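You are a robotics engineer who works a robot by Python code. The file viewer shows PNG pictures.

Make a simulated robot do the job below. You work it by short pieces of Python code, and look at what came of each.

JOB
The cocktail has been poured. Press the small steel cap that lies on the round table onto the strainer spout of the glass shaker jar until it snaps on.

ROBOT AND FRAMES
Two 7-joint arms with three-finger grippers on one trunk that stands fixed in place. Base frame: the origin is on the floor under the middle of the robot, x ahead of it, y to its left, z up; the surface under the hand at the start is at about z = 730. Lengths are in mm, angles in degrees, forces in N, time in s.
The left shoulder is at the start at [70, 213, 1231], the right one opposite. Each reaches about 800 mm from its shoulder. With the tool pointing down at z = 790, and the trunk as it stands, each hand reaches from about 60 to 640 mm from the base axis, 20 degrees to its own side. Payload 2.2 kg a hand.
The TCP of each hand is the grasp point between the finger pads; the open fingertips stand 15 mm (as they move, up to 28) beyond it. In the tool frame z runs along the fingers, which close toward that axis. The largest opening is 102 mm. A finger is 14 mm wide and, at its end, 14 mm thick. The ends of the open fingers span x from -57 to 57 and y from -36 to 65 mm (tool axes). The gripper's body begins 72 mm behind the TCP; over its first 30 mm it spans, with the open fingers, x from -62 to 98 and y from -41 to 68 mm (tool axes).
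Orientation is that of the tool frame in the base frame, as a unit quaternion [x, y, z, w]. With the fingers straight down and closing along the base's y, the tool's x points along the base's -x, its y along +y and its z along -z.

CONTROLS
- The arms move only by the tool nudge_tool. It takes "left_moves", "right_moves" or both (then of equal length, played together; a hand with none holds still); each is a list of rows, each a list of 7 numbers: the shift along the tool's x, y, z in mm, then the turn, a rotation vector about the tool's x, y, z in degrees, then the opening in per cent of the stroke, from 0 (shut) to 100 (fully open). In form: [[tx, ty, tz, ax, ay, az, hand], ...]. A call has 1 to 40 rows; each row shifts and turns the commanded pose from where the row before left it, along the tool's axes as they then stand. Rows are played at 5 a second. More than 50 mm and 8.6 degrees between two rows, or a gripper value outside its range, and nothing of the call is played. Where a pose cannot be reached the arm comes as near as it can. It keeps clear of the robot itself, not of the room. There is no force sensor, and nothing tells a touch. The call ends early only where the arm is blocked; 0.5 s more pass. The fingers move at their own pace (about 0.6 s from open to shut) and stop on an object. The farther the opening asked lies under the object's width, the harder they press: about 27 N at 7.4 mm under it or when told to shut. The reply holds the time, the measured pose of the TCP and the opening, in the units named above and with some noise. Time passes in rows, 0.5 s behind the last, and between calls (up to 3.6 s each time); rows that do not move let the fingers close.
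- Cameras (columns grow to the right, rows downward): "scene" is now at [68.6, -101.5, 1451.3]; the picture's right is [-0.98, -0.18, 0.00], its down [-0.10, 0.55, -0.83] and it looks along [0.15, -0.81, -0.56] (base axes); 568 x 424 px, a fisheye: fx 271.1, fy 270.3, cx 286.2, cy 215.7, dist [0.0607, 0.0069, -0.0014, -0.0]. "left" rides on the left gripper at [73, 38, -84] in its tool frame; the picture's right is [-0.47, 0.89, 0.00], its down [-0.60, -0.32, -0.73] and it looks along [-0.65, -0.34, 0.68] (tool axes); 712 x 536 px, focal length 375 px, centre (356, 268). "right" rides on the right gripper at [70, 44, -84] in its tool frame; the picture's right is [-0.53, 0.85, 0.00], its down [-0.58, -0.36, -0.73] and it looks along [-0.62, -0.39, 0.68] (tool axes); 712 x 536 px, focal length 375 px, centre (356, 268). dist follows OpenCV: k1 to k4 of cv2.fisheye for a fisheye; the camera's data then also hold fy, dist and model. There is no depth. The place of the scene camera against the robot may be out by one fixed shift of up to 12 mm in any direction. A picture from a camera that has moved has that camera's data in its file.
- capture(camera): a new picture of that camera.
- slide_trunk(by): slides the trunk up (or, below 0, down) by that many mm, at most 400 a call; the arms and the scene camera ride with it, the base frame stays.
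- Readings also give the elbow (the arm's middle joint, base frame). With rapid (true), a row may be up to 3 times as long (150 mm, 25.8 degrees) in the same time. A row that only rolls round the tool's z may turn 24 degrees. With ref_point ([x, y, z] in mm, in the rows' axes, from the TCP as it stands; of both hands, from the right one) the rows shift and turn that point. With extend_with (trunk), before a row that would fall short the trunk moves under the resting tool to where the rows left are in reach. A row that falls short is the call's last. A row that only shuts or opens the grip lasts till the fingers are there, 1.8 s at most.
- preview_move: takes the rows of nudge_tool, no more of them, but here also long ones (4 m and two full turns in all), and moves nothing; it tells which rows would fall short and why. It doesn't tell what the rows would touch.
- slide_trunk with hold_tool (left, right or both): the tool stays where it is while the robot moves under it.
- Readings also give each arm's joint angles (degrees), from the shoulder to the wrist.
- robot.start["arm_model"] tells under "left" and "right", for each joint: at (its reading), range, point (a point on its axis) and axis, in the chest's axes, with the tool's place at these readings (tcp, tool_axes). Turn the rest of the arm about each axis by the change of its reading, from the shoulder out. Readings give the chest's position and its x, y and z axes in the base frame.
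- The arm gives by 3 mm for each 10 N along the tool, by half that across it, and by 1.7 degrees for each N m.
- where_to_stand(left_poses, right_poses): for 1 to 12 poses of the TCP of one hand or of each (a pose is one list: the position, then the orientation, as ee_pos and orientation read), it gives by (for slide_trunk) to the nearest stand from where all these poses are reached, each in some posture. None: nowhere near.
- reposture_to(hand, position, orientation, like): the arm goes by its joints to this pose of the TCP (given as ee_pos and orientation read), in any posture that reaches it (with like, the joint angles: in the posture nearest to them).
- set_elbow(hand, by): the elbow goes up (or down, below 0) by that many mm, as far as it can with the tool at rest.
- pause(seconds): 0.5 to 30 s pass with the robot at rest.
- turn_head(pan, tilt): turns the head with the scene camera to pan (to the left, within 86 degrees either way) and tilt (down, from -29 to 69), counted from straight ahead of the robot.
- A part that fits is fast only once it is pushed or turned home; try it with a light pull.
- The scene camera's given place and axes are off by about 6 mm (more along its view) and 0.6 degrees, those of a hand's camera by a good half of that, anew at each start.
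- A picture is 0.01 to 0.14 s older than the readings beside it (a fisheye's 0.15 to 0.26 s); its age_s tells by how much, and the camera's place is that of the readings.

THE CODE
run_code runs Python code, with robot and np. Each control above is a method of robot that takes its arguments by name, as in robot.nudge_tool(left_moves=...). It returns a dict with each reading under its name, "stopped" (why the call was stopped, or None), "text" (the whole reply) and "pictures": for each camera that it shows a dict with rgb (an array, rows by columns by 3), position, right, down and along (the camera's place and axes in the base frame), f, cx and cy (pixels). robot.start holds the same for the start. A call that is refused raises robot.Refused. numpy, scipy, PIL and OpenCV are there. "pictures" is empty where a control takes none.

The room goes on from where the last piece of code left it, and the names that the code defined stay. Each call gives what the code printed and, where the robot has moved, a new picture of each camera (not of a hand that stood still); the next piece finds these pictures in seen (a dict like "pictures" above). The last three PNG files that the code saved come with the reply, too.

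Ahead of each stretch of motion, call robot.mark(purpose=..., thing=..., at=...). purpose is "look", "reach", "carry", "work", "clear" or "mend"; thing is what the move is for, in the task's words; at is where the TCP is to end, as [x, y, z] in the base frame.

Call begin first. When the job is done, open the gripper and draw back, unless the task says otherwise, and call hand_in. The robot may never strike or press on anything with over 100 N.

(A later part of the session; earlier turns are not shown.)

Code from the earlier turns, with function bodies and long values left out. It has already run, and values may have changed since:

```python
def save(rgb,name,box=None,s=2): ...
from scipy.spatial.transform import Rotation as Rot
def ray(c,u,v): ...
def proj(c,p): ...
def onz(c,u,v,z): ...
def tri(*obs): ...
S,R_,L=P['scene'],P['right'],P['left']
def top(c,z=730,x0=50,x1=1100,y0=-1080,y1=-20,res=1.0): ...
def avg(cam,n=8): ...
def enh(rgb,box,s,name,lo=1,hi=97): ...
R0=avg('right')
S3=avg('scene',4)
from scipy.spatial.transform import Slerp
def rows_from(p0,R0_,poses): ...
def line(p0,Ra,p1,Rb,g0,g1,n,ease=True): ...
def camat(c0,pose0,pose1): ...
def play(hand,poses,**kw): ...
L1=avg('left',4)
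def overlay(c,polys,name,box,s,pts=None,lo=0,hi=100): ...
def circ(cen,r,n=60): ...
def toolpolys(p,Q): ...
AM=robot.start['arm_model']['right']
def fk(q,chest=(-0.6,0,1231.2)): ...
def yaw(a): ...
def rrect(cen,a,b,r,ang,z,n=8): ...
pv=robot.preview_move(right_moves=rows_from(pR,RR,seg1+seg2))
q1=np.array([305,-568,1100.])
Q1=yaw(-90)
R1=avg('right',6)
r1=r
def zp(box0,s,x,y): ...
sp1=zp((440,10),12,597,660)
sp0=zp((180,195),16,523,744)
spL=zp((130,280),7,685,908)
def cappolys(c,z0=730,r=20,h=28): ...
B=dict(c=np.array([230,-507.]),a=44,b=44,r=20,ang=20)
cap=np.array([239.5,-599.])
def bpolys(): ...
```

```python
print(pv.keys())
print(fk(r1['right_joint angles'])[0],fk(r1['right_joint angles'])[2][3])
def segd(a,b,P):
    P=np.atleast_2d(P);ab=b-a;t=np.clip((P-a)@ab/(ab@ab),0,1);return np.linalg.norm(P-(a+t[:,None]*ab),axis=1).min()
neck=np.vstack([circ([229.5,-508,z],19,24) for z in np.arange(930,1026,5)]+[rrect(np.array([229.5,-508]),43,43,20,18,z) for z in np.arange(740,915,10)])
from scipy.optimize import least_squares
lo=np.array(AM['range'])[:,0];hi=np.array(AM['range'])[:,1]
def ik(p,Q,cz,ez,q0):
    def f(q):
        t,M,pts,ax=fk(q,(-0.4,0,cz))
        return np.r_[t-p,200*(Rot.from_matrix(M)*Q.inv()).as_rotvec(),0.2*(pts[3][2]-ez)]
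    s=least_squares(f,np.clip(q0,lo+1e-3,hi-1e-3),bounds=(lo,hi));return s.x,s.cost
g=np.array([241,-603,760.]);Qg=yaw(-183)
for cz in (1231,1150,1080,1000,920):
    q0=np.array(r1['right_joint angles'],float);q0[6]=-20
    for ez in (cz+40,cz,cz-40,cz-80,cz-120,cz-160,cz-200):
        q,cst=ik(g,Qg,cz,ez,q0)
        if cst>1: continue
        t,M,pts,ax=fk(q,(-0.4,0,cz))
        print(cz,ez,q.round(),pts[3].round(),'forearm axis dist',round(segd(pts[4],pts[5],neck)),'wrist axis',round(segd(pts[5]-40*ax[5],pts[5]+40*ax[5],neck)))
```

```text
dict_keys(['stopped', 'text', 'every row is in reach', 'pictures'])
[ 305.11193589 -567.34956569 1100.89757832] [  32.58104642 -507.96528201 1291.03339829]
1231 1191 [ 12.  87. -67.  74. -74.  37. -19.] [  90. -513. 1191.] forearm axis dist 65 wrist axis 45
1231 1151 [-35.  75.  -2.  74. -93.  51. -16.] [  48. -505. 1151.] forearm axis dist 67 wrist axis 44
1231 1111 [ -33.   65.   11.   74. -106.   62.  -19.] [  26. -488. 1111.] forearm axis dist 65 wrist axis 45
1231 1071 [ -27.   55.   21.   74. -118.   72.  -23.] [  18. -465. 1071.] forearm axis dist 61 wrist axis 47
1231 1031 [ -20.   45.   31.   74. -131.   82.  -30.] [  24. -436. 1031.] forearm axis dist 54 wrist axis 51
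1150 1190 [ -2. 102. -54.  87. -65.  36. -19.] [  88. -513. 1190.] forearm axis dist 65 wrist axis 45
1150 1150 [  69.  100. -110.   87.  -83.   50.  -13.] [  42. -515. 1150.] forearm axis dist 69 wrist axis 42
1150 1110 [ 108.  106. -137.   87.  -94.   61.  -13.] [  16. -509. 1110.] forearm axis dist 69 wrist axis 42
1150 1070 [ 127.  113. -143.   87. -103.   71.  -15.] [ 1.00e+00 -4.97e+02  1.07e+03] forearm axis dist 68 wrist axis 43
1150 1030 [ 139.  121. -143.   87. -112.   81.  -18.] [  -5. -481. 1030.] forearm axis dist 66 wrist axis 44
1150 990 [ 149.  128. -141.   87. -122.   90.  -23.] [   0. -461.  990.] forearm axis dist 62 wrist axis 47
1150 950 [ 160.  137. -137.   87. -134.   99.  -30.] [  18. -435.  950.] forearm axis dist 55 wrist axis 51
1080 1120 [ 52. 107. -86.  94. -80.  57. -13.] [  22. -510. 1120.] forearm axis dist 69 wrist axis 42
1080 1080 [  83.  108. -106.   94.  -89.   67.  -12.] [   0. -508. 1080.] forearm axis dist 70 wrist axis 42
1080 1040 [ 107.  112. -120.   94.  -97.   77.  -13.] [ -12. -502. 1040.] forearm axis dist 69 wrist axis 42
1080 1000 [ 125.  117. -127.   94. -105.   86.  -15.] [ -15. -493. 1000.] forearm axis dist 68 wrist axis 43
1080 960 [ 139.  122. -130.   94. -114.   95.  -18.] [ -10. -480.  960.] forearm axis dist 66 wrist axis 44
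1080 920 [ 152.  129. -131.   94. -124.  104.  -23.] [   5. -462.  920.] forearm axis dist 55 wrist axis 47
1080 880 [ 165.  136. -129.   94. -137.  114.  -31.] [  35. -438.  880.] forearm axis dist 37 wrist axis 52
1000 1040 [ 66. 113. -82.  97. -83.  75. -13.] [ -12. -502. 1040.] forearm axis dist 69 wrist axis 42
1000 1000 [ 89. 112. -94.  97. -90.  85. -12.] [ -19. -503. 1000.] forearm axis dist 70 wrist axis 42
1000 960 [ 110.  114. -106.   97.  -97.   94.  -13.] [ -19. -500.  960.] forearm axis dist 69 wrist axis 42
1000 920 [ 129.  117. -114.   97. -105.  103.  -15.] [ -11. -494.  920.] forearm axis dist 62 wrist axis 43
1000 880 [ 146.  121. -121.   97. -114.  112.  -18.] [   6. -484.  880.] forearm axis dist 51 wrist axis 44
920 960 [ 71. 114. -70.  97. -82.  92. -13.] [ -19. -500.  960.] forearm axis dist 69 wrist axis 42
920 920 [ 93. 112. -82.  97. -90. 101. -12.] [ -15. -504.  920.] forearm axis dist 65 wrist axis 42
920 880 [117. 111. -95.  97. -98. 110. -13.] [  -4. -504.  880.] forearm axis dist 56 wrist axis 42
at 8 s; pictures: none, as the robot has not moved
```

```python
def bez(Ps,Ra,Rb,g0,g1,n,rfrac=1.0,gfrac=1.0):
    from math import comb
    Ps=np.array(Ps,float);m=len(Ps)-1;sl=Slerp([0,1],Rot.concatenate([Ra,Rb]));out=[]
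    for i in range(1,n+1):
        u=i/n;s=0.5*u+0.5*(0.5-0.5*np.cos(np.pi*u))
        P_=sum(comb(m,k)*s**k*(1-s)**(m-k)*Ps[k] for k in range(m+1))
        out.append((P_,sl(min(1,u/rfrac)),g0+(g1-g0)*min(1,u/gfrac)))
    return out
q2=np.array([242,-604,965.]);Q2=yaw(-183)
seg2=bez([q1,[265,-604,1090],[242,-604,1060],q2],Q1,Q2,100,60,14,rfrac=0.86,gfrac=0.4)
rows=rows_from(q1,Q1,seg2);print(np.abs(np.array(rows)).max(0))
pv=robot.preview_move(right_moves=rows);print(pv['text'])
if 'every row' in pv['text']:
    robot.mark(purpose="reach",thing="small steel cap",at=[241,-603,760])
    r2=play('right',seg2)
    R2=avg('right',6)
    save(R2['rgb'],'a.png',(130,0,560,300),3.5)
```

```text
[ 7.86260517  5.38007667 16.01529427  0.          0.          7.72425249
 92.85714286]
every row is in reach
stopped None t 11.5 [242.0, -603.4, 965.2] [1.0, -0.024, 0.0, -0.002] gap 59.7 [43.8, 113.0, -73.3, 96.2, -74.5, 62.2, -15.2] elbow [11.3, -500.4, 1301.0] chest [1.0, -0.6, 1228.9]
cmd [ 242. -604.  965.] err [0.  0.6 0.2] [ 0.23 -0.01  0.25]
at 12 s; pictures: scene, right, a.png
```

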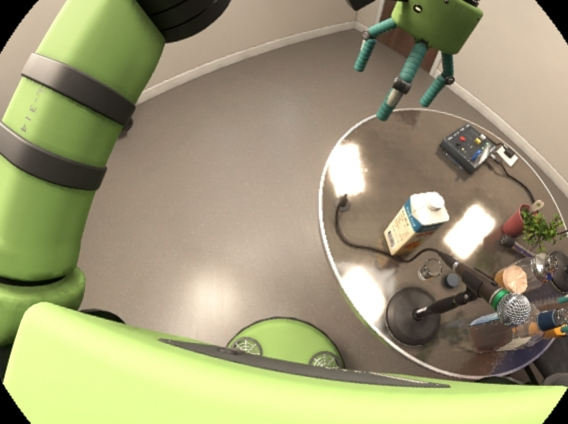

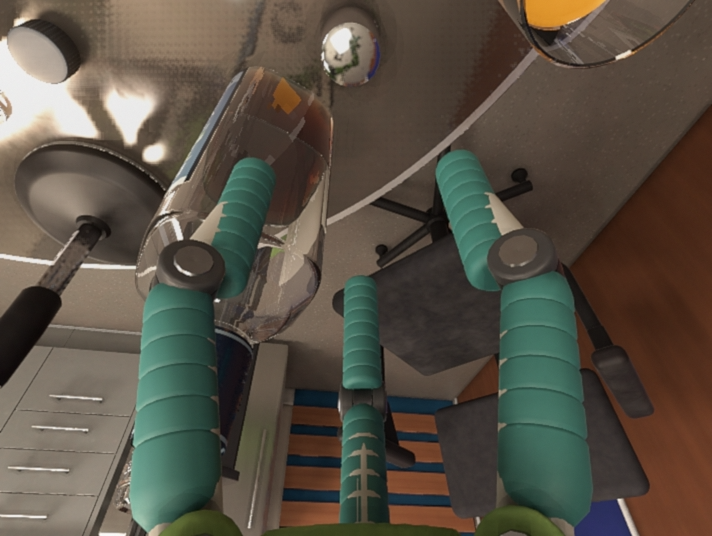

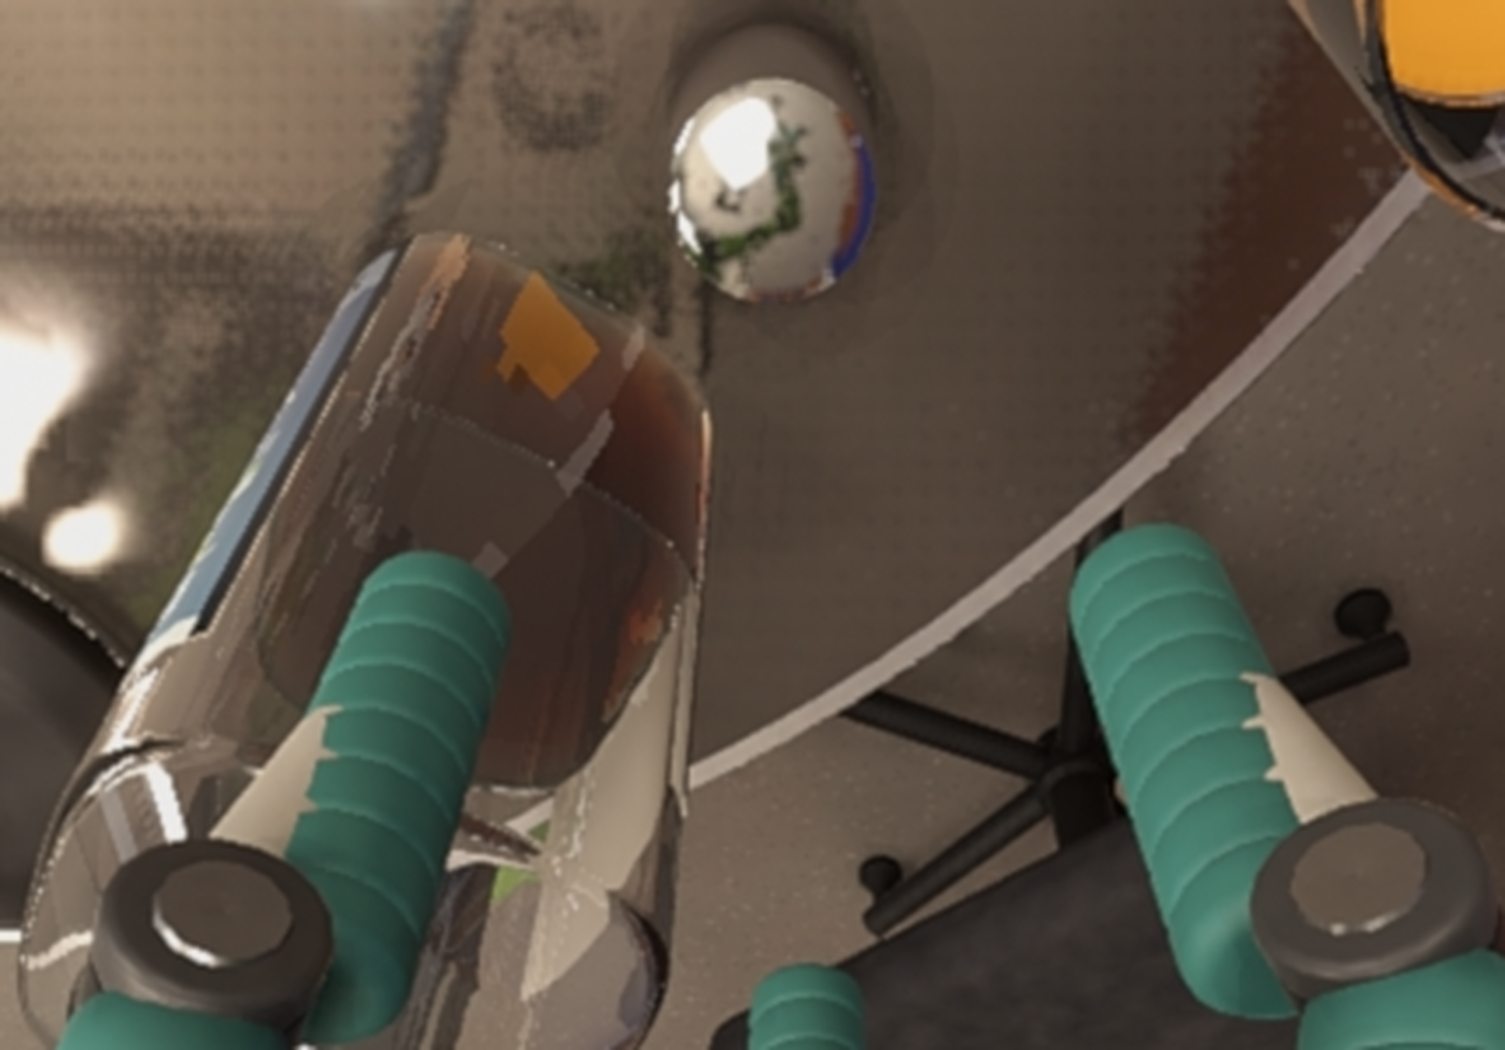

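```python
def pose_of(r,h='right'): return np.array(r[h+'_ee_pos'],float),Rot.from_quat(r[h+'_orientation'])
def toolcam(c,pose):
    p,Q=pose;d={k:v for k,v in c.items()}
    d['position']=Q.inv().apply(np.array(c['position'])-p)
    for k in ['right','down','along']: d[k]=Q.inv().apply(np.array(c[k]))
    return d
def avg2(cam='right',n=8):
    rs=[robot.capture(camera=cam) for i in range(n)]
    cs=[x['pictures'][cam] for x in rs]
    c=dict(cs[-1]);c['rgb']=np.mean([np.asarray(x['rgb'],float) for x in cs],0)
    for k in ['position','right','down','along']: c[k]=np.mean([x[k] for x in cs],0)
    if cam+'_ee_pos' in rs[0]:
        c['pose']=(np.mean([x[cam+'_ee_pos'] for x in rs],0),Rot.from_quat([x[cam+'_orientation'] for x in rs]).mean())
        c['gap']=np.mean([x[cam+'_finger_gap'] for x in rs])
        print('pose',c['pose'][0].round(2),np.std([x[cam+'_ee_pos'] for x in rs],0).round(2),'gap',c['gap'])
    else: print(rs[0].keys())
    return c
R2=avg2()
for c,po in ((R0,pose_of(robot.start)),(R1,pose_of(r1)),(R2,pose_of(r2))):
    t=toolcam(c,po);print(t['position'].round(2),t['right'].round(4),t['down'].round(4),t['along'].round(4))
T2=toolcam(R2,pose_of(r2));T1=toolcam(R1,pose_of(r1))
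def fingerpolys(gap,ztip=26,z0=-12,r=7):
    out=[]
    for az in (90,210,330):
        cx,cy=(gap/2+7)*np.cos(np.radians(az)),(gap/2+7)*np.sin(np.radians(az))
        out+=[circ([cx,cy,ztip],r),circ([cx,cy,z0],r)]
    return out
overlay(T2,fingerpolys(59.7),'a.png',(130,120,600,450),3)
overlay(T1,fingerpolys(99.6,15,-23),'b.png',(0,110,712,480),2.1)
enh(R2['rgb'],(305,0,400,100),11,'c.png',lo=0,hi=92)
```

```text
dict_keys(['stopped', 'text', 'taken', 'pictures'])
[ 69.   42.9 -83.2] [-5.348e-01  8.449e-01 -3.000e-04] [-0.5765 -0.3652 -0.731 ] [-0.6177 -0.3909  0.6824]
[ 71.85  43.8  -83.39] [-0.533   0.8461 -0.001 ] [-0.5761 -0.3638 -0.7318] [-0.6196 -0.3895  0.6814]
[ 70.29  45.94 -84.59] [-5.353e-01  8.447e-01  6.000e-04] [-0.5768 -0.365  -0.7308] [-0.6171 -0.3916  0.6825]
at 12 s; pictures: a.png, b.png, c.png
```

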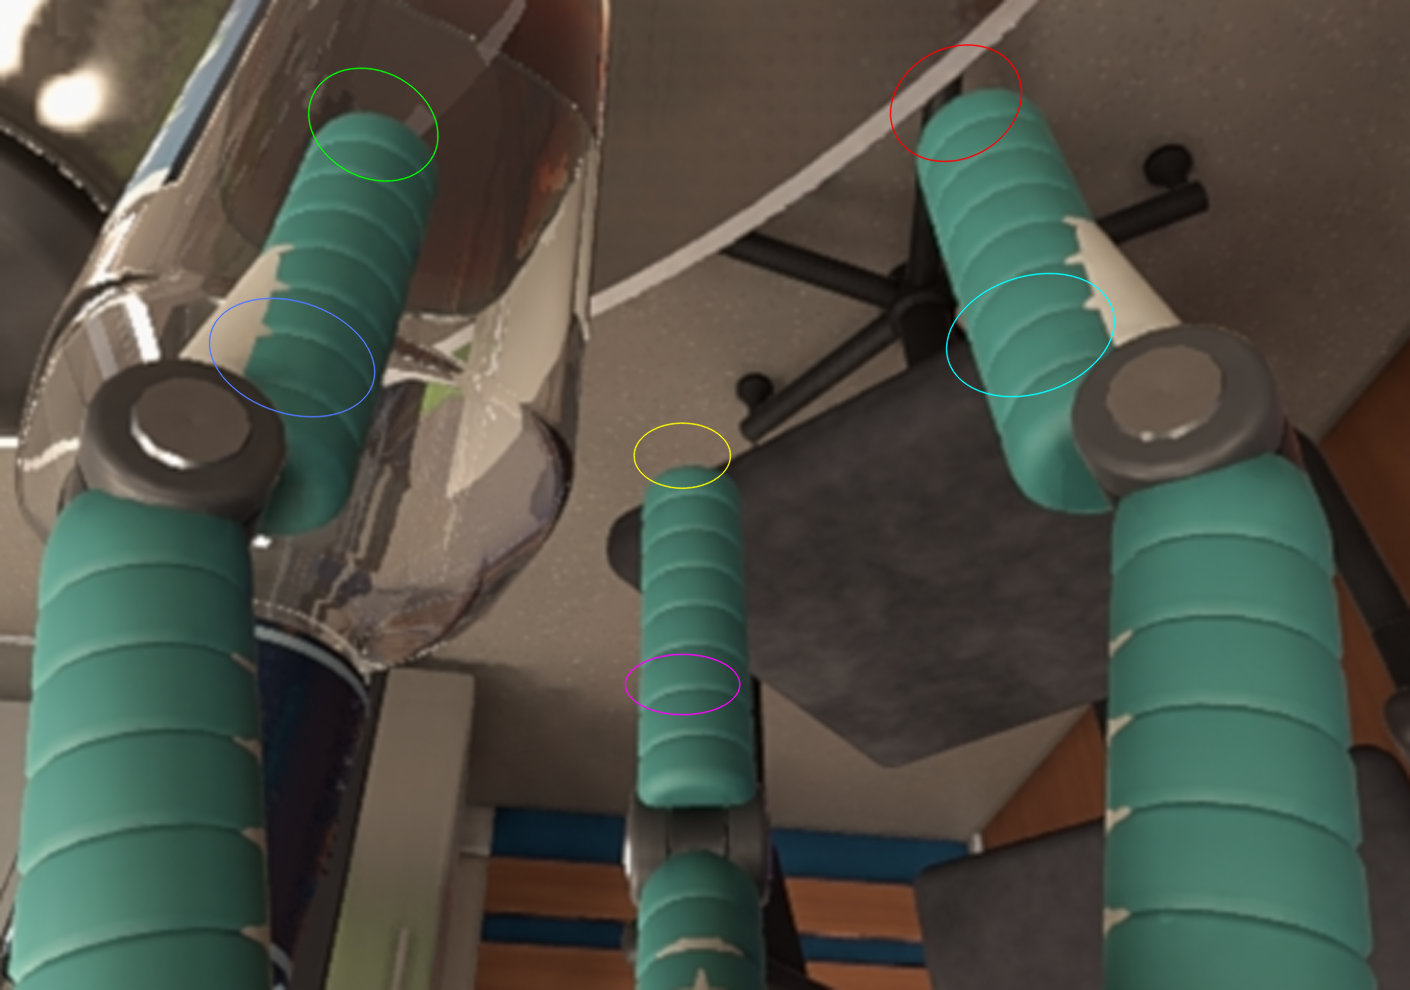

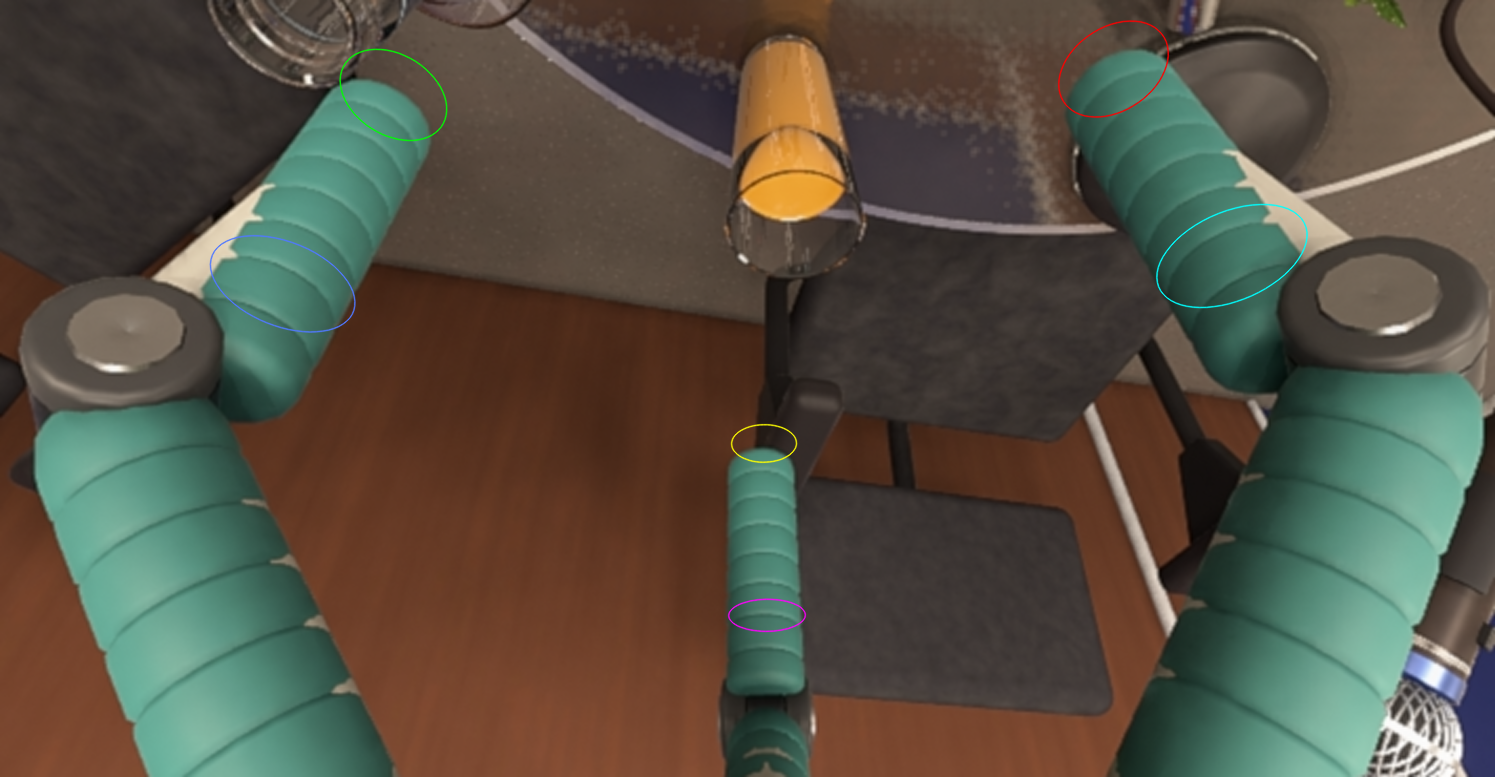

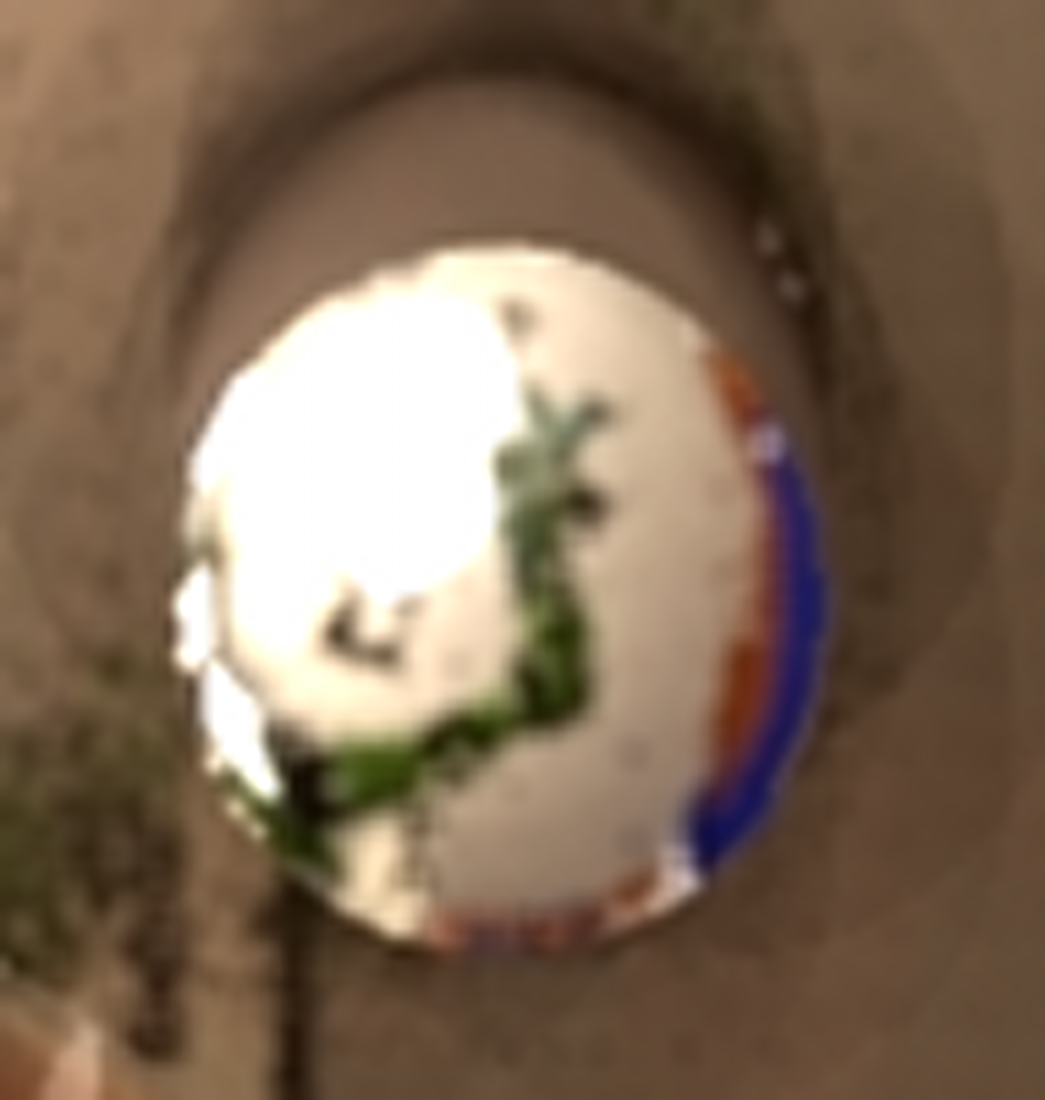

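```python
cs=[robot.capture(camera='right')['pictures']['right'] for i in range(4)]
for c in cs: print(c['position'],c['along'],c['right'])
print(R0['position'],R_['position'],R1['position'],r1['pictures']['right']['position'],R2['position'],r2['pictures']['right']['position'])
from scipy.ndimage import map_coordinates
def teal(rgb):
    a=np.asarray(rgb,float);return (a[...,1]-a[...,0])/(a.sum(-1)+30)
def edge_pts(img,p0,p1,n=14,w=5,sign=1):
    p0=np.array(p0,float);p1=np.array(p1,float);d=(p1-p0)/np.linalg.norm(p1-p0);nn=np.array([-d[1],d[0]]);out=[]
    for s in np.linspace(0,1,n):
        c=p0+(p1-p0)*s;ts=np.linspace(-w,w,10*w*2+1);P_=c+ts[:,None]*nn
        v=map_coordinates(img,[P_[:,1],P_[:,0]],order=1);mid=(v[:10].mean()+v[-10:].mean())/2
        k=np.where(np.diff(np.sign(v-mid))!=0)[0]
        if len(k): out.append(P_[k[np.argmin(abs(ts[k]))]])
    return np.array(out)
def gr(rgb): a=np.asarray(rgb,float);return a[...,1]-a[...,0]
za=lambda x,y:zp((130,120),3,x,y); zb=lambda x,y:zp((0,110),2.1,x,y)
E2={'330i':(za(432,215),za(360,465)),'330o':(za(305,160),za(272,240)),'90i':(za(925,195),za(1005,445)),'90o':(za(1045,125),za(1082,205)),'210a':(za(644,505),za(640,775)),'210b':(za(741,505),za(750,670))}
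E1={'330i':(zb(420,165),zb(320,360)),'330o':(zb(330,100),zb(280,175)),'90i':(zb(1095,170),zb(1195,345)),'90o':(zb(1180,80),zb(1228,145)),'210a':(zb(729,480),zb(728,670)),'210b':(zb(795,480),zb(803,670))}
FE=[]
for c,E,gap in ((R2,E2,59.7),(R1,E1,99.6)):
    for k,(a,b) in E.items():
        pts=edge_pts(gr(c['rgb']),a,b)
        FE.append((gap,int(k[:-1]),pts))
        d=pts-pts.mean(0);print(gap,k,len(pts),np.linalg.svd(d)[1][1]/np.sqrt(len(pts)))
```

```text
[ 310.  -653.  1049.6] [-0.5975  0.4235 -0.6809] [-0.5752 -0.818  -0.0039]
[ 310.  -653.  1049.6] [-0.5975  0.4235 -0.6809] [-0.5752 -0.818  -0.0039]
[ 310.  -653.  1049.6] [-0.5975  0.4235 -0.6809] [-0.5752 -0.818  -0.0039]
[ 310.  -653.  1049.6] [-0.5975  0.4235 -0.6809] [-0.5752 -0.818  -0.0039]
Traceback (most recent call last):
  File "code25", line 4, in <module>
    print(R0['position'],R_['position'],R1['position'],r1['pictures']['right']['position'],R2['position'],r2['pictures']['right']['position'])
                                                       ~~~~~~~~~~~~~~^^^^^^^^^
KeyError: 'right'
at 12 s; pictures: none, as the robot has not moved
```

```python
print(R0['position'],R_['position'],R1['position'],R2['position'],seen['right']['position'])
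from scipy.ndimage import map_coordinates
def edge_pts(img,p0,p1,n=14,w=5,sign=1):
    p0=np.array(p0,float);p1=np.array(p1,float);d=(p1-p0)/np.linalg.norm(p1-p0);nn=np.array([-d[1],d[0]]);out=[]
    for s in np.linspace(0,1,n):
        c=p0+(p1-p0)*s;ts=np.linspace(-w,w,10*w*2+1);P_=c+ts[:,None]*nn
        v=map_coordinates(img,[P_[:,1],P_[:,0]],order=1);mid=(v[:10].mean()+v[-10:].mean())/2
        k=np.where(np.diff(np.sign(v-mid))!=0)[0]
        if len(k): out.append(P_[k[np.argmin(abs(ts[k]))]])
    return np.array(out)
def gr(rgb): a=np.asarray(rgb,float);return a[...,1]-a[...,0]
za=lambda x,y:zp((130,120),3,x,y); zb=lambda x,y:zp((0,110),2.1,x,y)
E2={'330i':(za(432,215),za(360,465)),'330o':(za(305,160),za(272,240)),'90i':(za(925,195),za(1005,445)),'90o':(za(1045,125),za(1082,205)),'210a':(za(644,505),za(640,775)),'210b':(za(741,505),za(750,670))}
E1={'330i':(zb(420,165),zb(320,360)),'330o':(zb(330,100),zb(280,175)),'90i':(zb(1095,170),zb(1195,345)),'90o':(zb(1180,80),zb(1228,145)),'210a':(zb(729,480),zb(728,670)),'210b':(zb(795,480),zb(803,670))}
FE=[]
for c,E,gap in ((R2,E2,59.7),(R1,E1,99.6)):
    for k,(a,b) in E.items():
        pts=edge_pts(gr(c['rgb']),a,b)
        FE.append((gap,int(k[:-1]),pts))
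        d=pts-pts.mean(0);print(gap,k,len(pts),np.linalg.svd(d)[1][1]/np.sqrt(len(pts)))
M0=np.array([[-0.5348,0.8449,-0.0003],[-0.5765,-0.3652,-0.731],[-0.6177,-0.3909,0.6824]]).T
U,_,Vt=np.linalg.svd(M0);M0=U@Vt
t0=np.array([70.2,44.4,-83.8])
def tcam(x):
    M=Rot.from_rotvec(np.radians(x[3:6])).as_matrix()@M0
    return dict(position=t0+x[:3],right=M[:,0],down=M[:,1],along=M[:,2],f=375.3,cx=356.0-0.5,cy=268.0-0.5)
def rays(c,uv):
    uv=np.atleast_2d(uv);d=((uv[:,0]-c['cx'])/c['f'])[:,None]*c['right']+((uv[:,1]-c['cy'])/c['f'])[:,None]*c['down']+c['along']
    return d/np.linalg.norm(d,axis=1)[:,None]
def fres(x,rf,dg):
    c=tcam(x);out=[]
    for gap,az,pts in FE:
        R__=gap/2+7+dg[0 if gap<80 else 1];cen=R__*np.array([np.cos(np.radians(az)),np.sin(np.radians(az))])
        d=rays(c,pts)[:,:2];d/=np.linalg.norm(d,axis=1)[:,None];v=cen-c['position'][:2]
        out.append(np.abs(d[:,0]*v[1]-d[:,1]*v[0])-rf)
    return np.concatenate(out)
s=least_squares(lambda y:np.r_[fres(y[:6],y[6],y[7:9])/0.3,y[:3]/2.5,y[3:6]/0.35,y[7:9]/0.7],np.r_[np.zeros(6),7,0,0])
print(s.x.round(2),fres(s.x[:6],s.x[6],s.x[7:9]).std())
print(np.sqrt(np.diag(np.linalg.inv(s.jac.T@s.jac))).round(2))
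```

```text
[ 226.7 -329.1 1234.6] [ 226.6 -329.1 1234.6] [ 349.9 -496.3 1184.5] [ 310.  -653.  1049.6] [ 310.  -653.  1049.6]
59.7 330i 14 0.24375245689142
59.7 330o 14 0.26926054475677735
59.7 90i 14 0.23132810130471648
59.7 90o 14 0.15676187908283315
59.7 210a 14 0.22778681740110115
59.7 210b 14 0.14242633984646147
99.6 330i 14 0.15742939280855264
99.6 330o 14 0.12281121849380228
99.6 90i 14 0.28008642214081575
99.6 90o 14 0.1588596216608445
99.6 210a 14 0.1745050216318774
99.6 210b 14 0.15542942722067868
[-0.17 -1.53 -0.   -1.11  0.88  0.01  6.62  0.21 -0.38] 0.14667310716571313
[0.74 0.48 2.5  0.16 0.21 0.07 0.07 0.37 0.55]
at 12 s; pictures: none, as the robot has not moved
```

```python
enh(R2['rgb'],(0,0,110,100),10,'a.png',lo=0,hi=99)
enh(R2['rgb'],(490,0,712,100),6,'b.png',lo=0,hi=95)
enh(R2['rgb'],(215,50,345,180),9,'c.png',lo=0,hi=98)
```

```text
at 12 s; pictures: a.png, b.png, c.png
```

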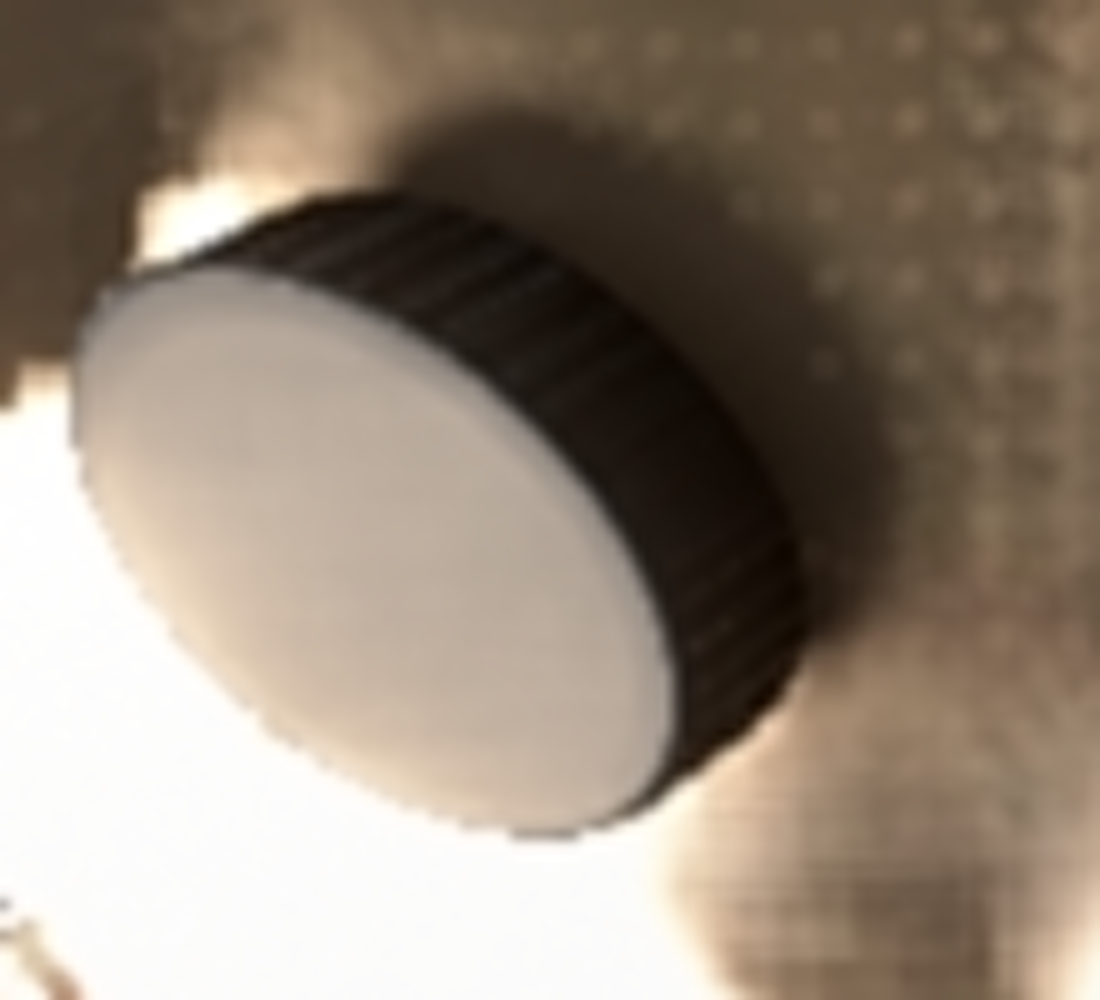

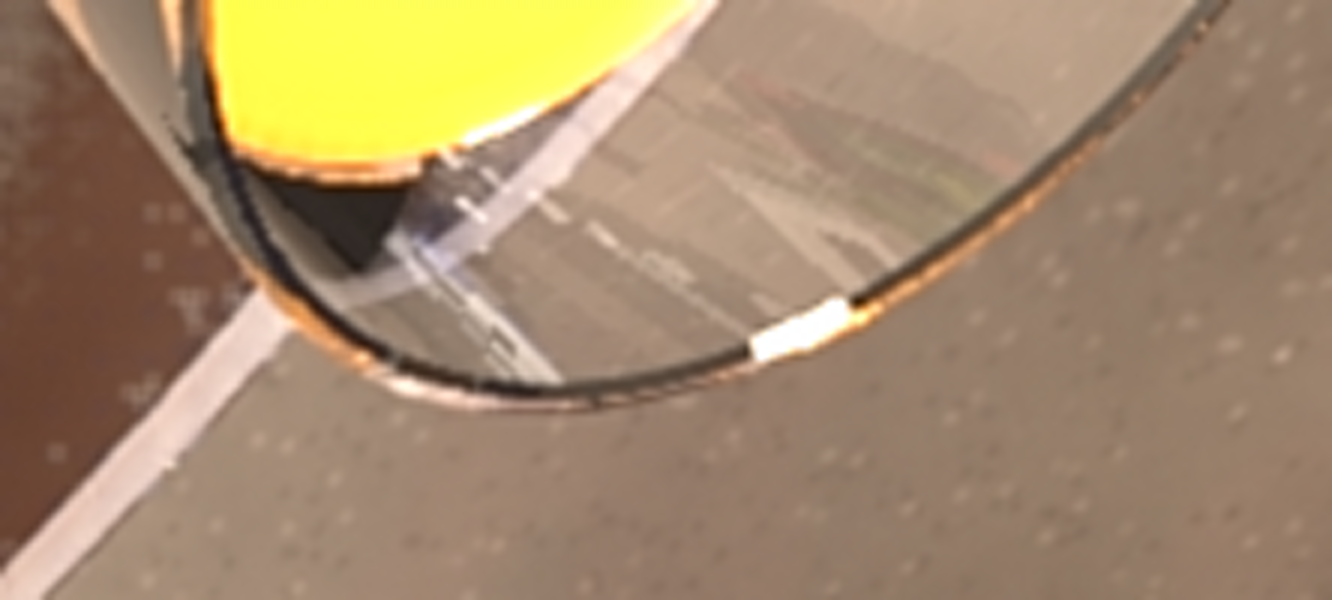

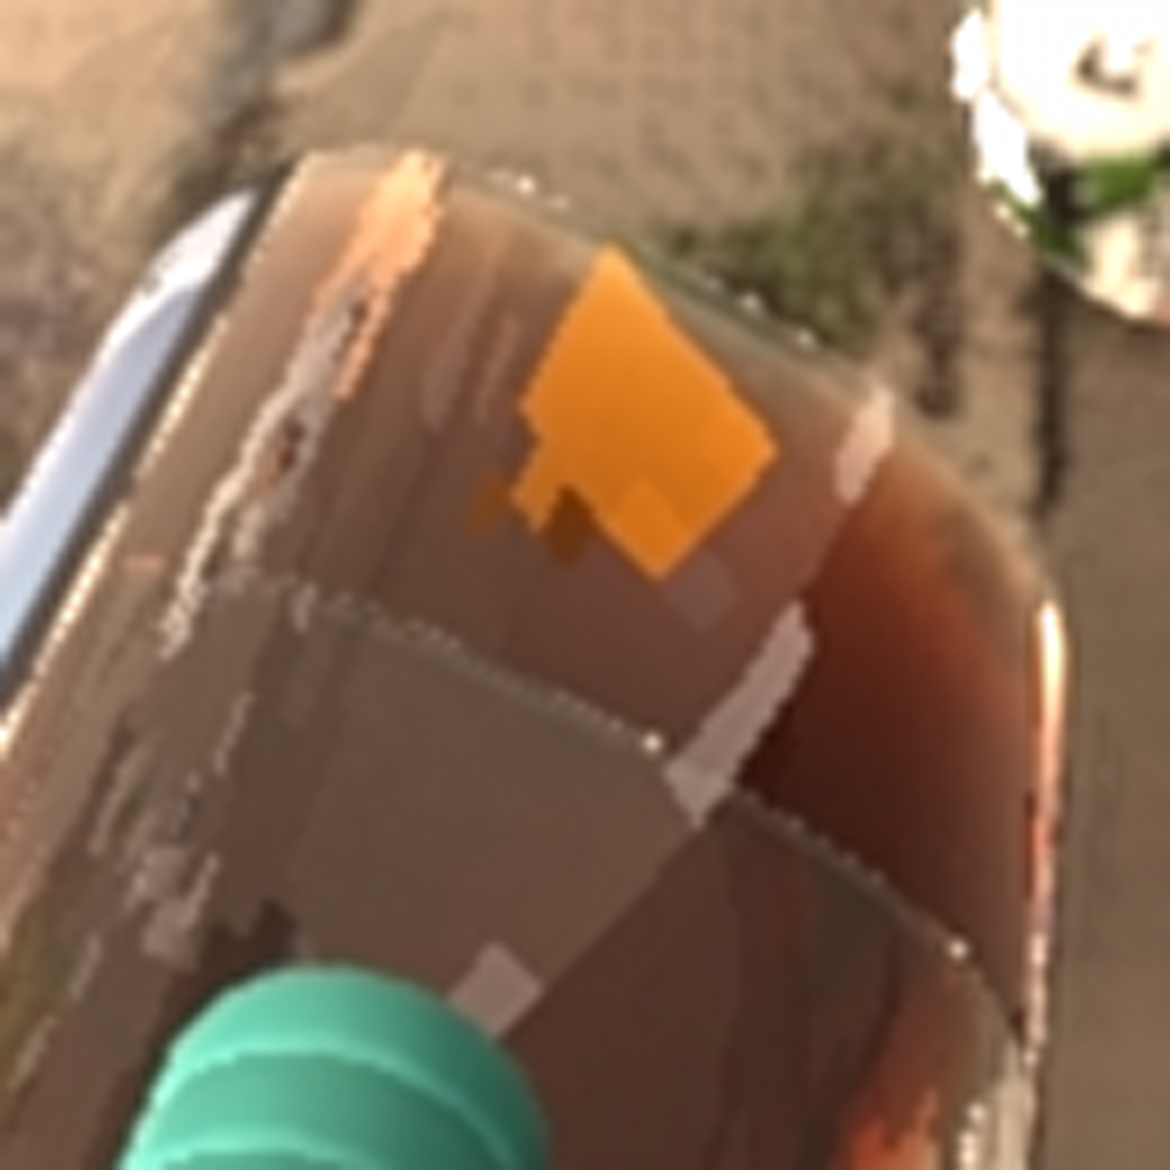

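```python
enh(R0['rgb'],(10,70,150,205),8,'a.png',lo=0,hi=95)
enh(R1['rgb'],(335,160,425,250),11,'b.png',lo=0,hi=90)
enh(R1['rgb'],(90,60,200,160),10,'c.png',lo=0,hi=97)
```

```text
at 12 s; pictures: a.png, b.png, c.png
```

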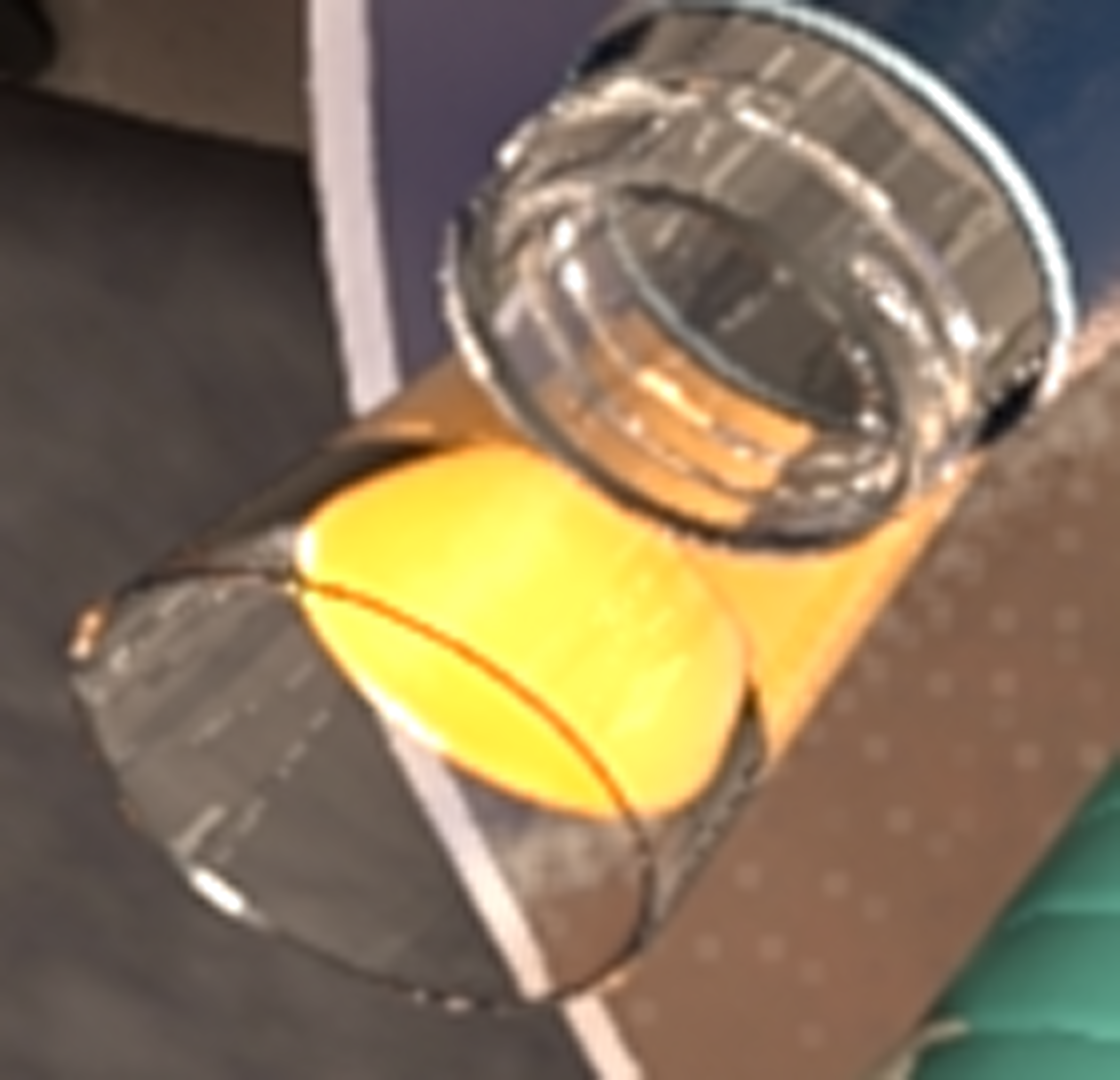

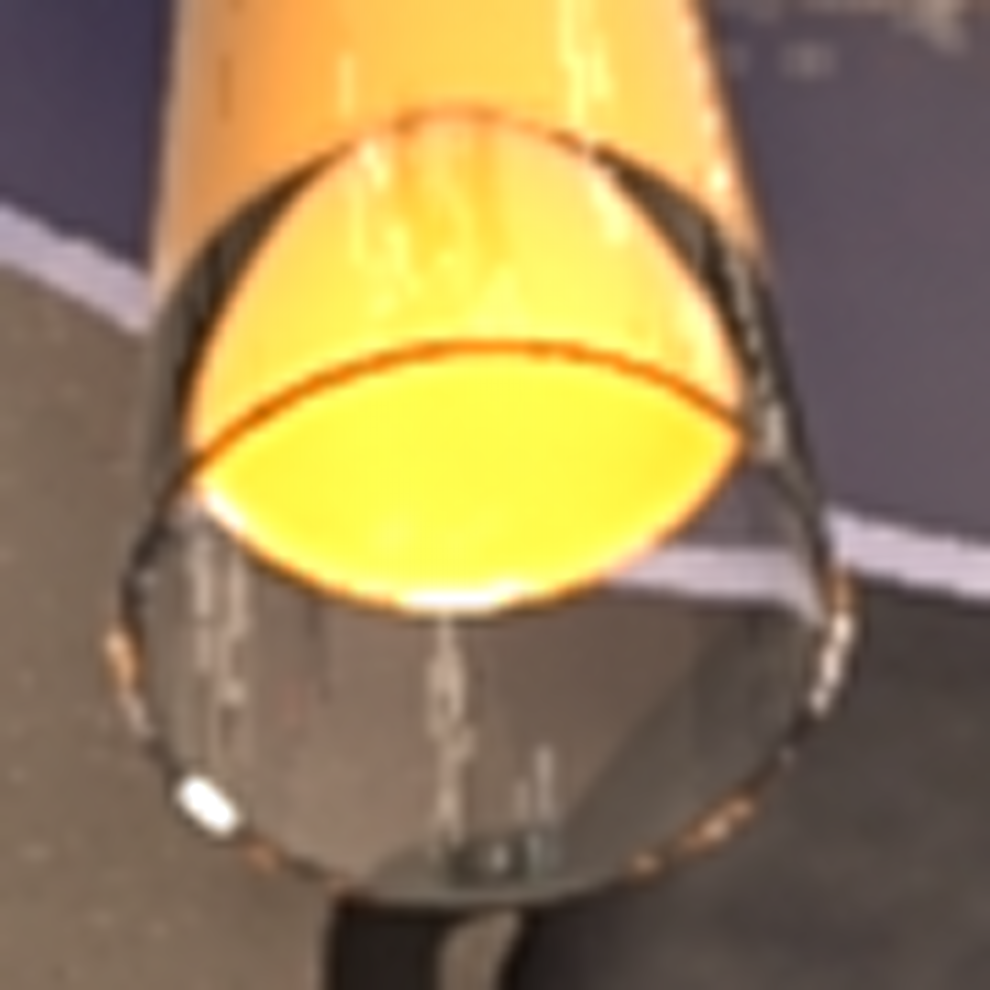

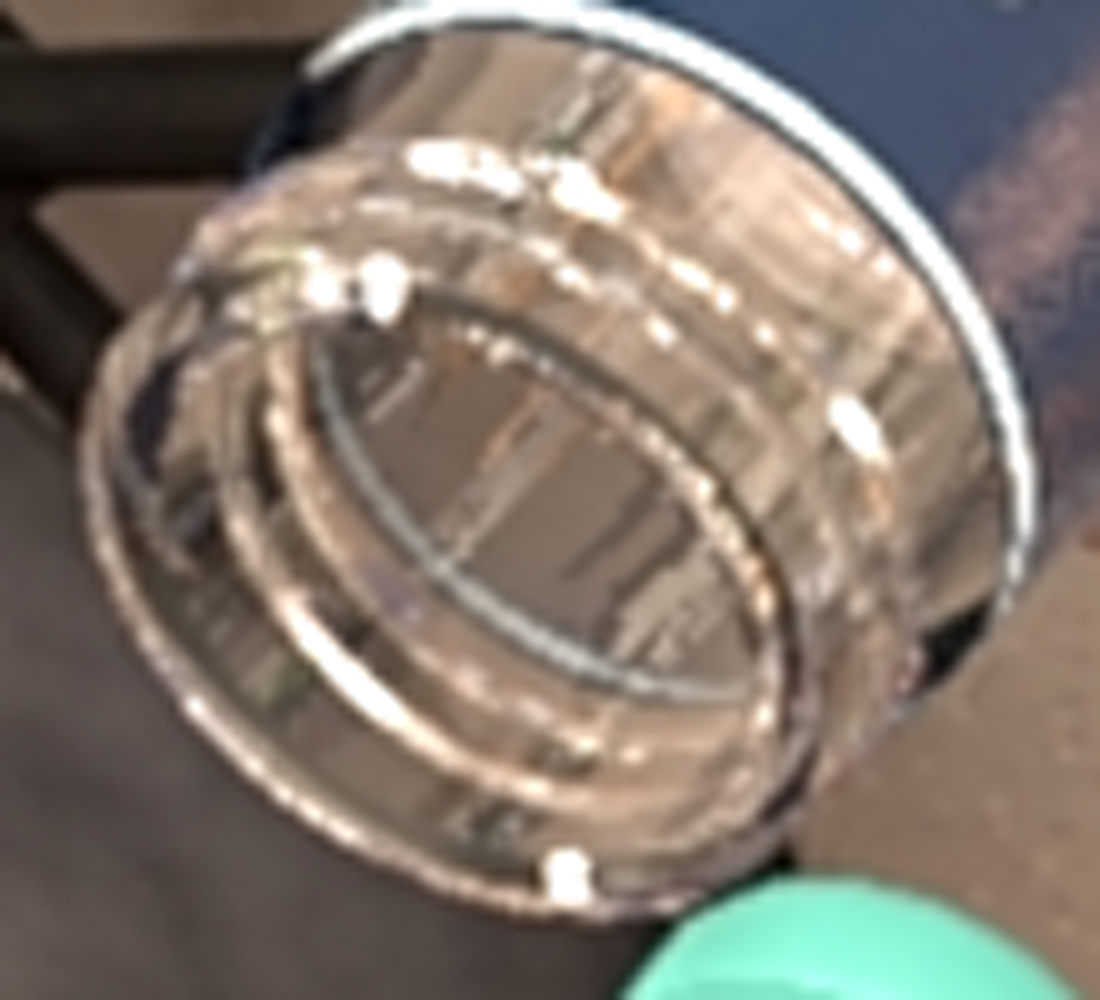

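```python
def Z(b,s,L_): return np.array([zp(b,s,*p) for p in L_])
views={'0':R0,'1':R1,'2':R2}
def toolpose_from_cam(c):
    Mw=np.array([c['right'],c['down'],c['along']]).T;U,_,Vt=np.linalg.svd(Mw@M0.T);Rw=U@Vt
    return np.array(c['position'])-Rw@t0,Rw
def wcam(c,x,dp=np.zeros(6)):
    p,Rw=toolpose_from_cam(c);Rw=Rot.from_rotvec(np.radians(dp[3:])).as_matrix()@Rw;p=p+dp[:3]
    t=tcam(x);d=dict(t);d['position']=p+Rw@t['position']
    for k in ['right','down','along']: d[k]=Rw@t[k]
    d['rgb']=c['rgb'];return d
def onzs(c,uv,z):
    d=rays(c,uv);return c['position']+d*((z-c['position'][2])/d[:,2])[:,None]
CIRC={
 'glass':[('0',Z((10,70),8,[(200,572),(300,583),(400,615),(500,670),(580,750),(640,850),(635,950),(540,1003),(450,1002),(330,965),(215,890),(125,795),(82,680),(110,605)])),
          ('1',Z((335,160),11,[(500,346),(350,372),(210,460),(135,580),(122,670),(207,805),(340,890),(480,905),(645,868),(730,820),(825,690),(830,580),(745,435),(620,365)])),
          ('2',Z((490,0),6,[(197,20),(207,130),(265,265),(385,372),(540,400),(700,372),(800,332),(950,247),(1080,145),(1205,15)]))],
 'navy':[('0',Z((325,0),10,[(345,520),(250,550),(197,630),(193,710),(245,820),(345,860),(440,822),(497,720),(492,630),(440,550)])),
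         ('2',Z((0,0),10,[(215,265),(350,300),(480,380),(590,495),(660,620),(675,720),(635,808),(550,837),(420,815),(280,735),(150,605),(80,470),(80,340),(130,280)]))],
 'navybase':[('2',Z((0,0),10,[(370,190),(480,218),(600,295),(710,405),(785,525),(808,610)]))],
 'mouth':[('0',Z((10,70),8,[(448,290),(490,390),(580,480),(700,540),(800,555),(880,530)])),('1',Z((90,60),10,[(82,470),(110,590),(190,715),(320,835),(470,905),(600,920),(720,895)]))],
 'capbase':[('1',Z((285,25),14,[(480,205),(350,235),(250,330),(630,240),(745,360)])),('2',Z((305,0),11,[(510,75),(380,105),(270,190),(200,300),(640,110),(750,210),(805,320)]))],
 'captop':[('1',Z((285,25),14,[(490,955),(370,925),(260,830),(210,660),(620,920),(735,820),(765,640)])),('2',Z((305,0),11,[(500,955),(380,930),(270,850),(195,720),(178,610),(620,930),(735,850),(805,725),(830,600)]))],
}
def rimpts(c,segs):
    g=np.asarray(c['rgb'],float).mean(-1);out=[]
    for (u,v,nx,ny) in segs:
        ts=np.linspace(-9,9,181);P_=np.array([u,v])+ts[:,None]*np.array([nx,ny])/np.hypot(nx,ny)
        val=map_coordinates(g,[P_[:,1],P_[:,0]],order=1);base=np.linspace(val[:10].mean(),val[-10:].mean(),181);w=np.clip(val-base-0.4*(val-base).max(),0,None)
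        out.append((P_*w[:,None]).sum(0)/w.sum())
    return np.array(out)
CIRC['table']=[('0',rimpts(R0,[(56,15,1,0),(52,50,1,0),(85,200,1,-.5),(180,305,-.7,1),(250,340,-.3,1),(300,354,-.1,1),(440,358,.1,1),(520,333,.4,1),(570,305,.6,1),(690,195,1,.5)])),
 ('1',rimpts(R1,[(260,132,-.7,1),(300,164,-.6,1),(335,184,-.5,1),(430,213,-.1,1),(470,218,0,1),(505,219,0,1),(660,196,.3,1),(700,181,.4,1)])),
 ('2',rimpts(R2,[(340,217,.5,1),(380,197,.6,1),(420,171,.7,1),(480,118,1,1),(515,75,1,.8)]))]
init={'glass':[241,-712,887,33],'navy':[369,-414,745,20],'navybase':[369,-414,730,20],'mouth':[230,-508,1024,16],'capbase':[239,-600,730,21],'captop':[239,-600,757,21],'table':[600,-510,730,495]}
names=list(init)
def unpack(y):
    x=y[:6];fp=y[6:10];sp=y[10:13];dp={k:y[13+6*i:19+6*i] for i,k in enumerate('012')};o=31
    C={n:y[o+4*i:o+4*i+4] for i,n in enumerate(names)};return x,fp,sp,dp,C
def fres2(x,fp,FE_=None):
    c=tcam(x);out=[]
    for gap,az,pts in (FE_ or FE):
        R__=gap/2+7+fp[2 if gap<80 else 3];cen=R__*np.array([np.cos(np.radians(az)),np.sin(np.radians(az))])
        d3=rays(c,pts);h=np.linalg.norm(d3[:,:2],axis=1);d=d3[:,:2]/h[:,None];v=cen-c['position'][:2]
        z=c['position'][2]+(d@v)*d3[:,2]/h-(8 if gap<80 else 0)
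        out.append(np.abs(d[:,0]*v[1]-d[:,1]*v[0])-(fp[0]+fp[1]*z))
    return np.concatenate(out)
def res(y):
    x,fp,sp,dp,C=unpack(y);W={k:wcam(views[k],x,dp[k]) for k in views};out=[fres2(x,fp)/0.4,x[:3]/2.5,x[3:]/0.35,fp[2:]/0.7]
    for k in dp: out+=[dp[k][:3]/0.7,dp[k][3:]/0.08]
    out+=[(proj(W['0'],sp)-sp0)/0.3,(proj(W['1'],sp)-sp1)/0.3]
    for n in names:
        for k,uv in CIRC[n]:
            P_=onzs(W[k],uv,C[n][2]);e=np.hypot(*(P_[:,:2]-C[n][:2]).T)-C[n][3]
            sc=np.linalg.norm(P_-W[k]['position'],axis=1)/375*(1.0 if n not in('mouth','capbase') else 1.6)
            out.append(e/sc/(1.5 if n=='table' else 1))
    out+=[(C['navybase'][[0,1,3]]-C['navy'][[0,1,3]])/0.3,(C['capbase'][:2]-C['captop'][:2])/0.1,[(C['capbase'][3]-C['captop'][3])/1.5,(C['navybase'][2]-C['capbase'][2])/0.3,(C['table'][2]-C['capbase'][2])/3,(C['table'][2]-730)/5,(C['mouth'][3]-16)/2]]
    return np.concatenate(out)
y0=np.r_[np.zeros(6),6.7,0,0,0,376,-607,938,np.zeros(18),np.concatenate([init[n] for n in names])]
s=least_squares(res,y0);X,fp,sp,dp,C=unpack(s.x);sd=np.sqrt(np.diag(np.linalg.inv(s.jac.T@s.jac)));Xs,fps,sps,_,Cs=unpack(sd)
print('cost',s.cost,len(s.fun));print('mount',X.round(2),Xs.round(2));print('finger',fp.round(3));print('spout',sp.round(1),sps.round(1))
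for k in dp: print(k,dp[k].round(2))
for n in names: print(n,C[n].round(1),Cs[n].round(1))
W2=wcam(R2,X,dp['2']);print('tool pose in view 2',toolpose_from_cam(R2)[0]+dp['2'][:3])
foot=onzs(W2,Z((215,50),9,[(310,152),(400,148),(520,180),(630,240),(750,302),(870,378),(970,475),(1040,570),(1063,650)]),C['capbase'][2]+4)
print(foot.round(1),np.hypot(*(foot[:,:2]-C['capbase'][:2]).T).round(1))
```

```text
cost 28.77067877964052 340
mount [ 1.39 -0.16  0.62 -0.37  0.05  0.05] [0.59 0.36 2.32 0.09 0.1  0.08]
finger [ 6.673  0.008  0.316 -0.031]
spout [ 376.9 -609.7  931.8] [0.7 1.  2.7]
0 [-0.5  -0.29  0.37 -0.02 -0.01 -0.03]
1 [ 0.01 -0.06  0.05 -0.03  0.04 -0.  ]
2 [ 0.49  0.35 -0.47  0.01 -0.01  0.02]
glass [ 240.3 -714.6  883.3   32.9] [0.7 1.1 2.7 0.3]
navy [ 367.4 -411.9  752.5   18.7] [0.8 0.9 2.8 0.2]
navybase [ 367.4 -411.9  734.4   18.7] [0.8 0.9 2.9 0.4]
mouth [ 226.5 -507.8 1020.6   15.5] [0.8 0.7 2.8 0.8]
capbase [ 241.1 -598.4  734.4   22.2] [0.8 0.7 2.9 0.6]
captop [ 241.1 -598.4  763.9   20.8] [0.8 0.7 3.7 0.5]
table [ 602.2 -509.6  732.4  490.6] [2.3 1.7 3.3 3.4]
tool pose in view 2 [ 242.58648633 -604.51099979  965.50180587]
[[ 273.2 -525.5  738.4]
 [ 269.  -532.   738.4]
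 [ 261.3 -538.6  738.4]
 [ 252.2 -542.9  738.4]
 [ 242.3 -548.   738.4]
 [ 231.2 -552.4  738.4]
 [ 219.3 -554.3  738.4]
 [ 208.7 -554.1  738.4]
 [ 201.3 -551.2  738.4]] [79.6 72.  63.1 56.6 50.4 47.  49.2 54.9 61.8]
at 12 s; pictures: none, as the robot has not moved
```

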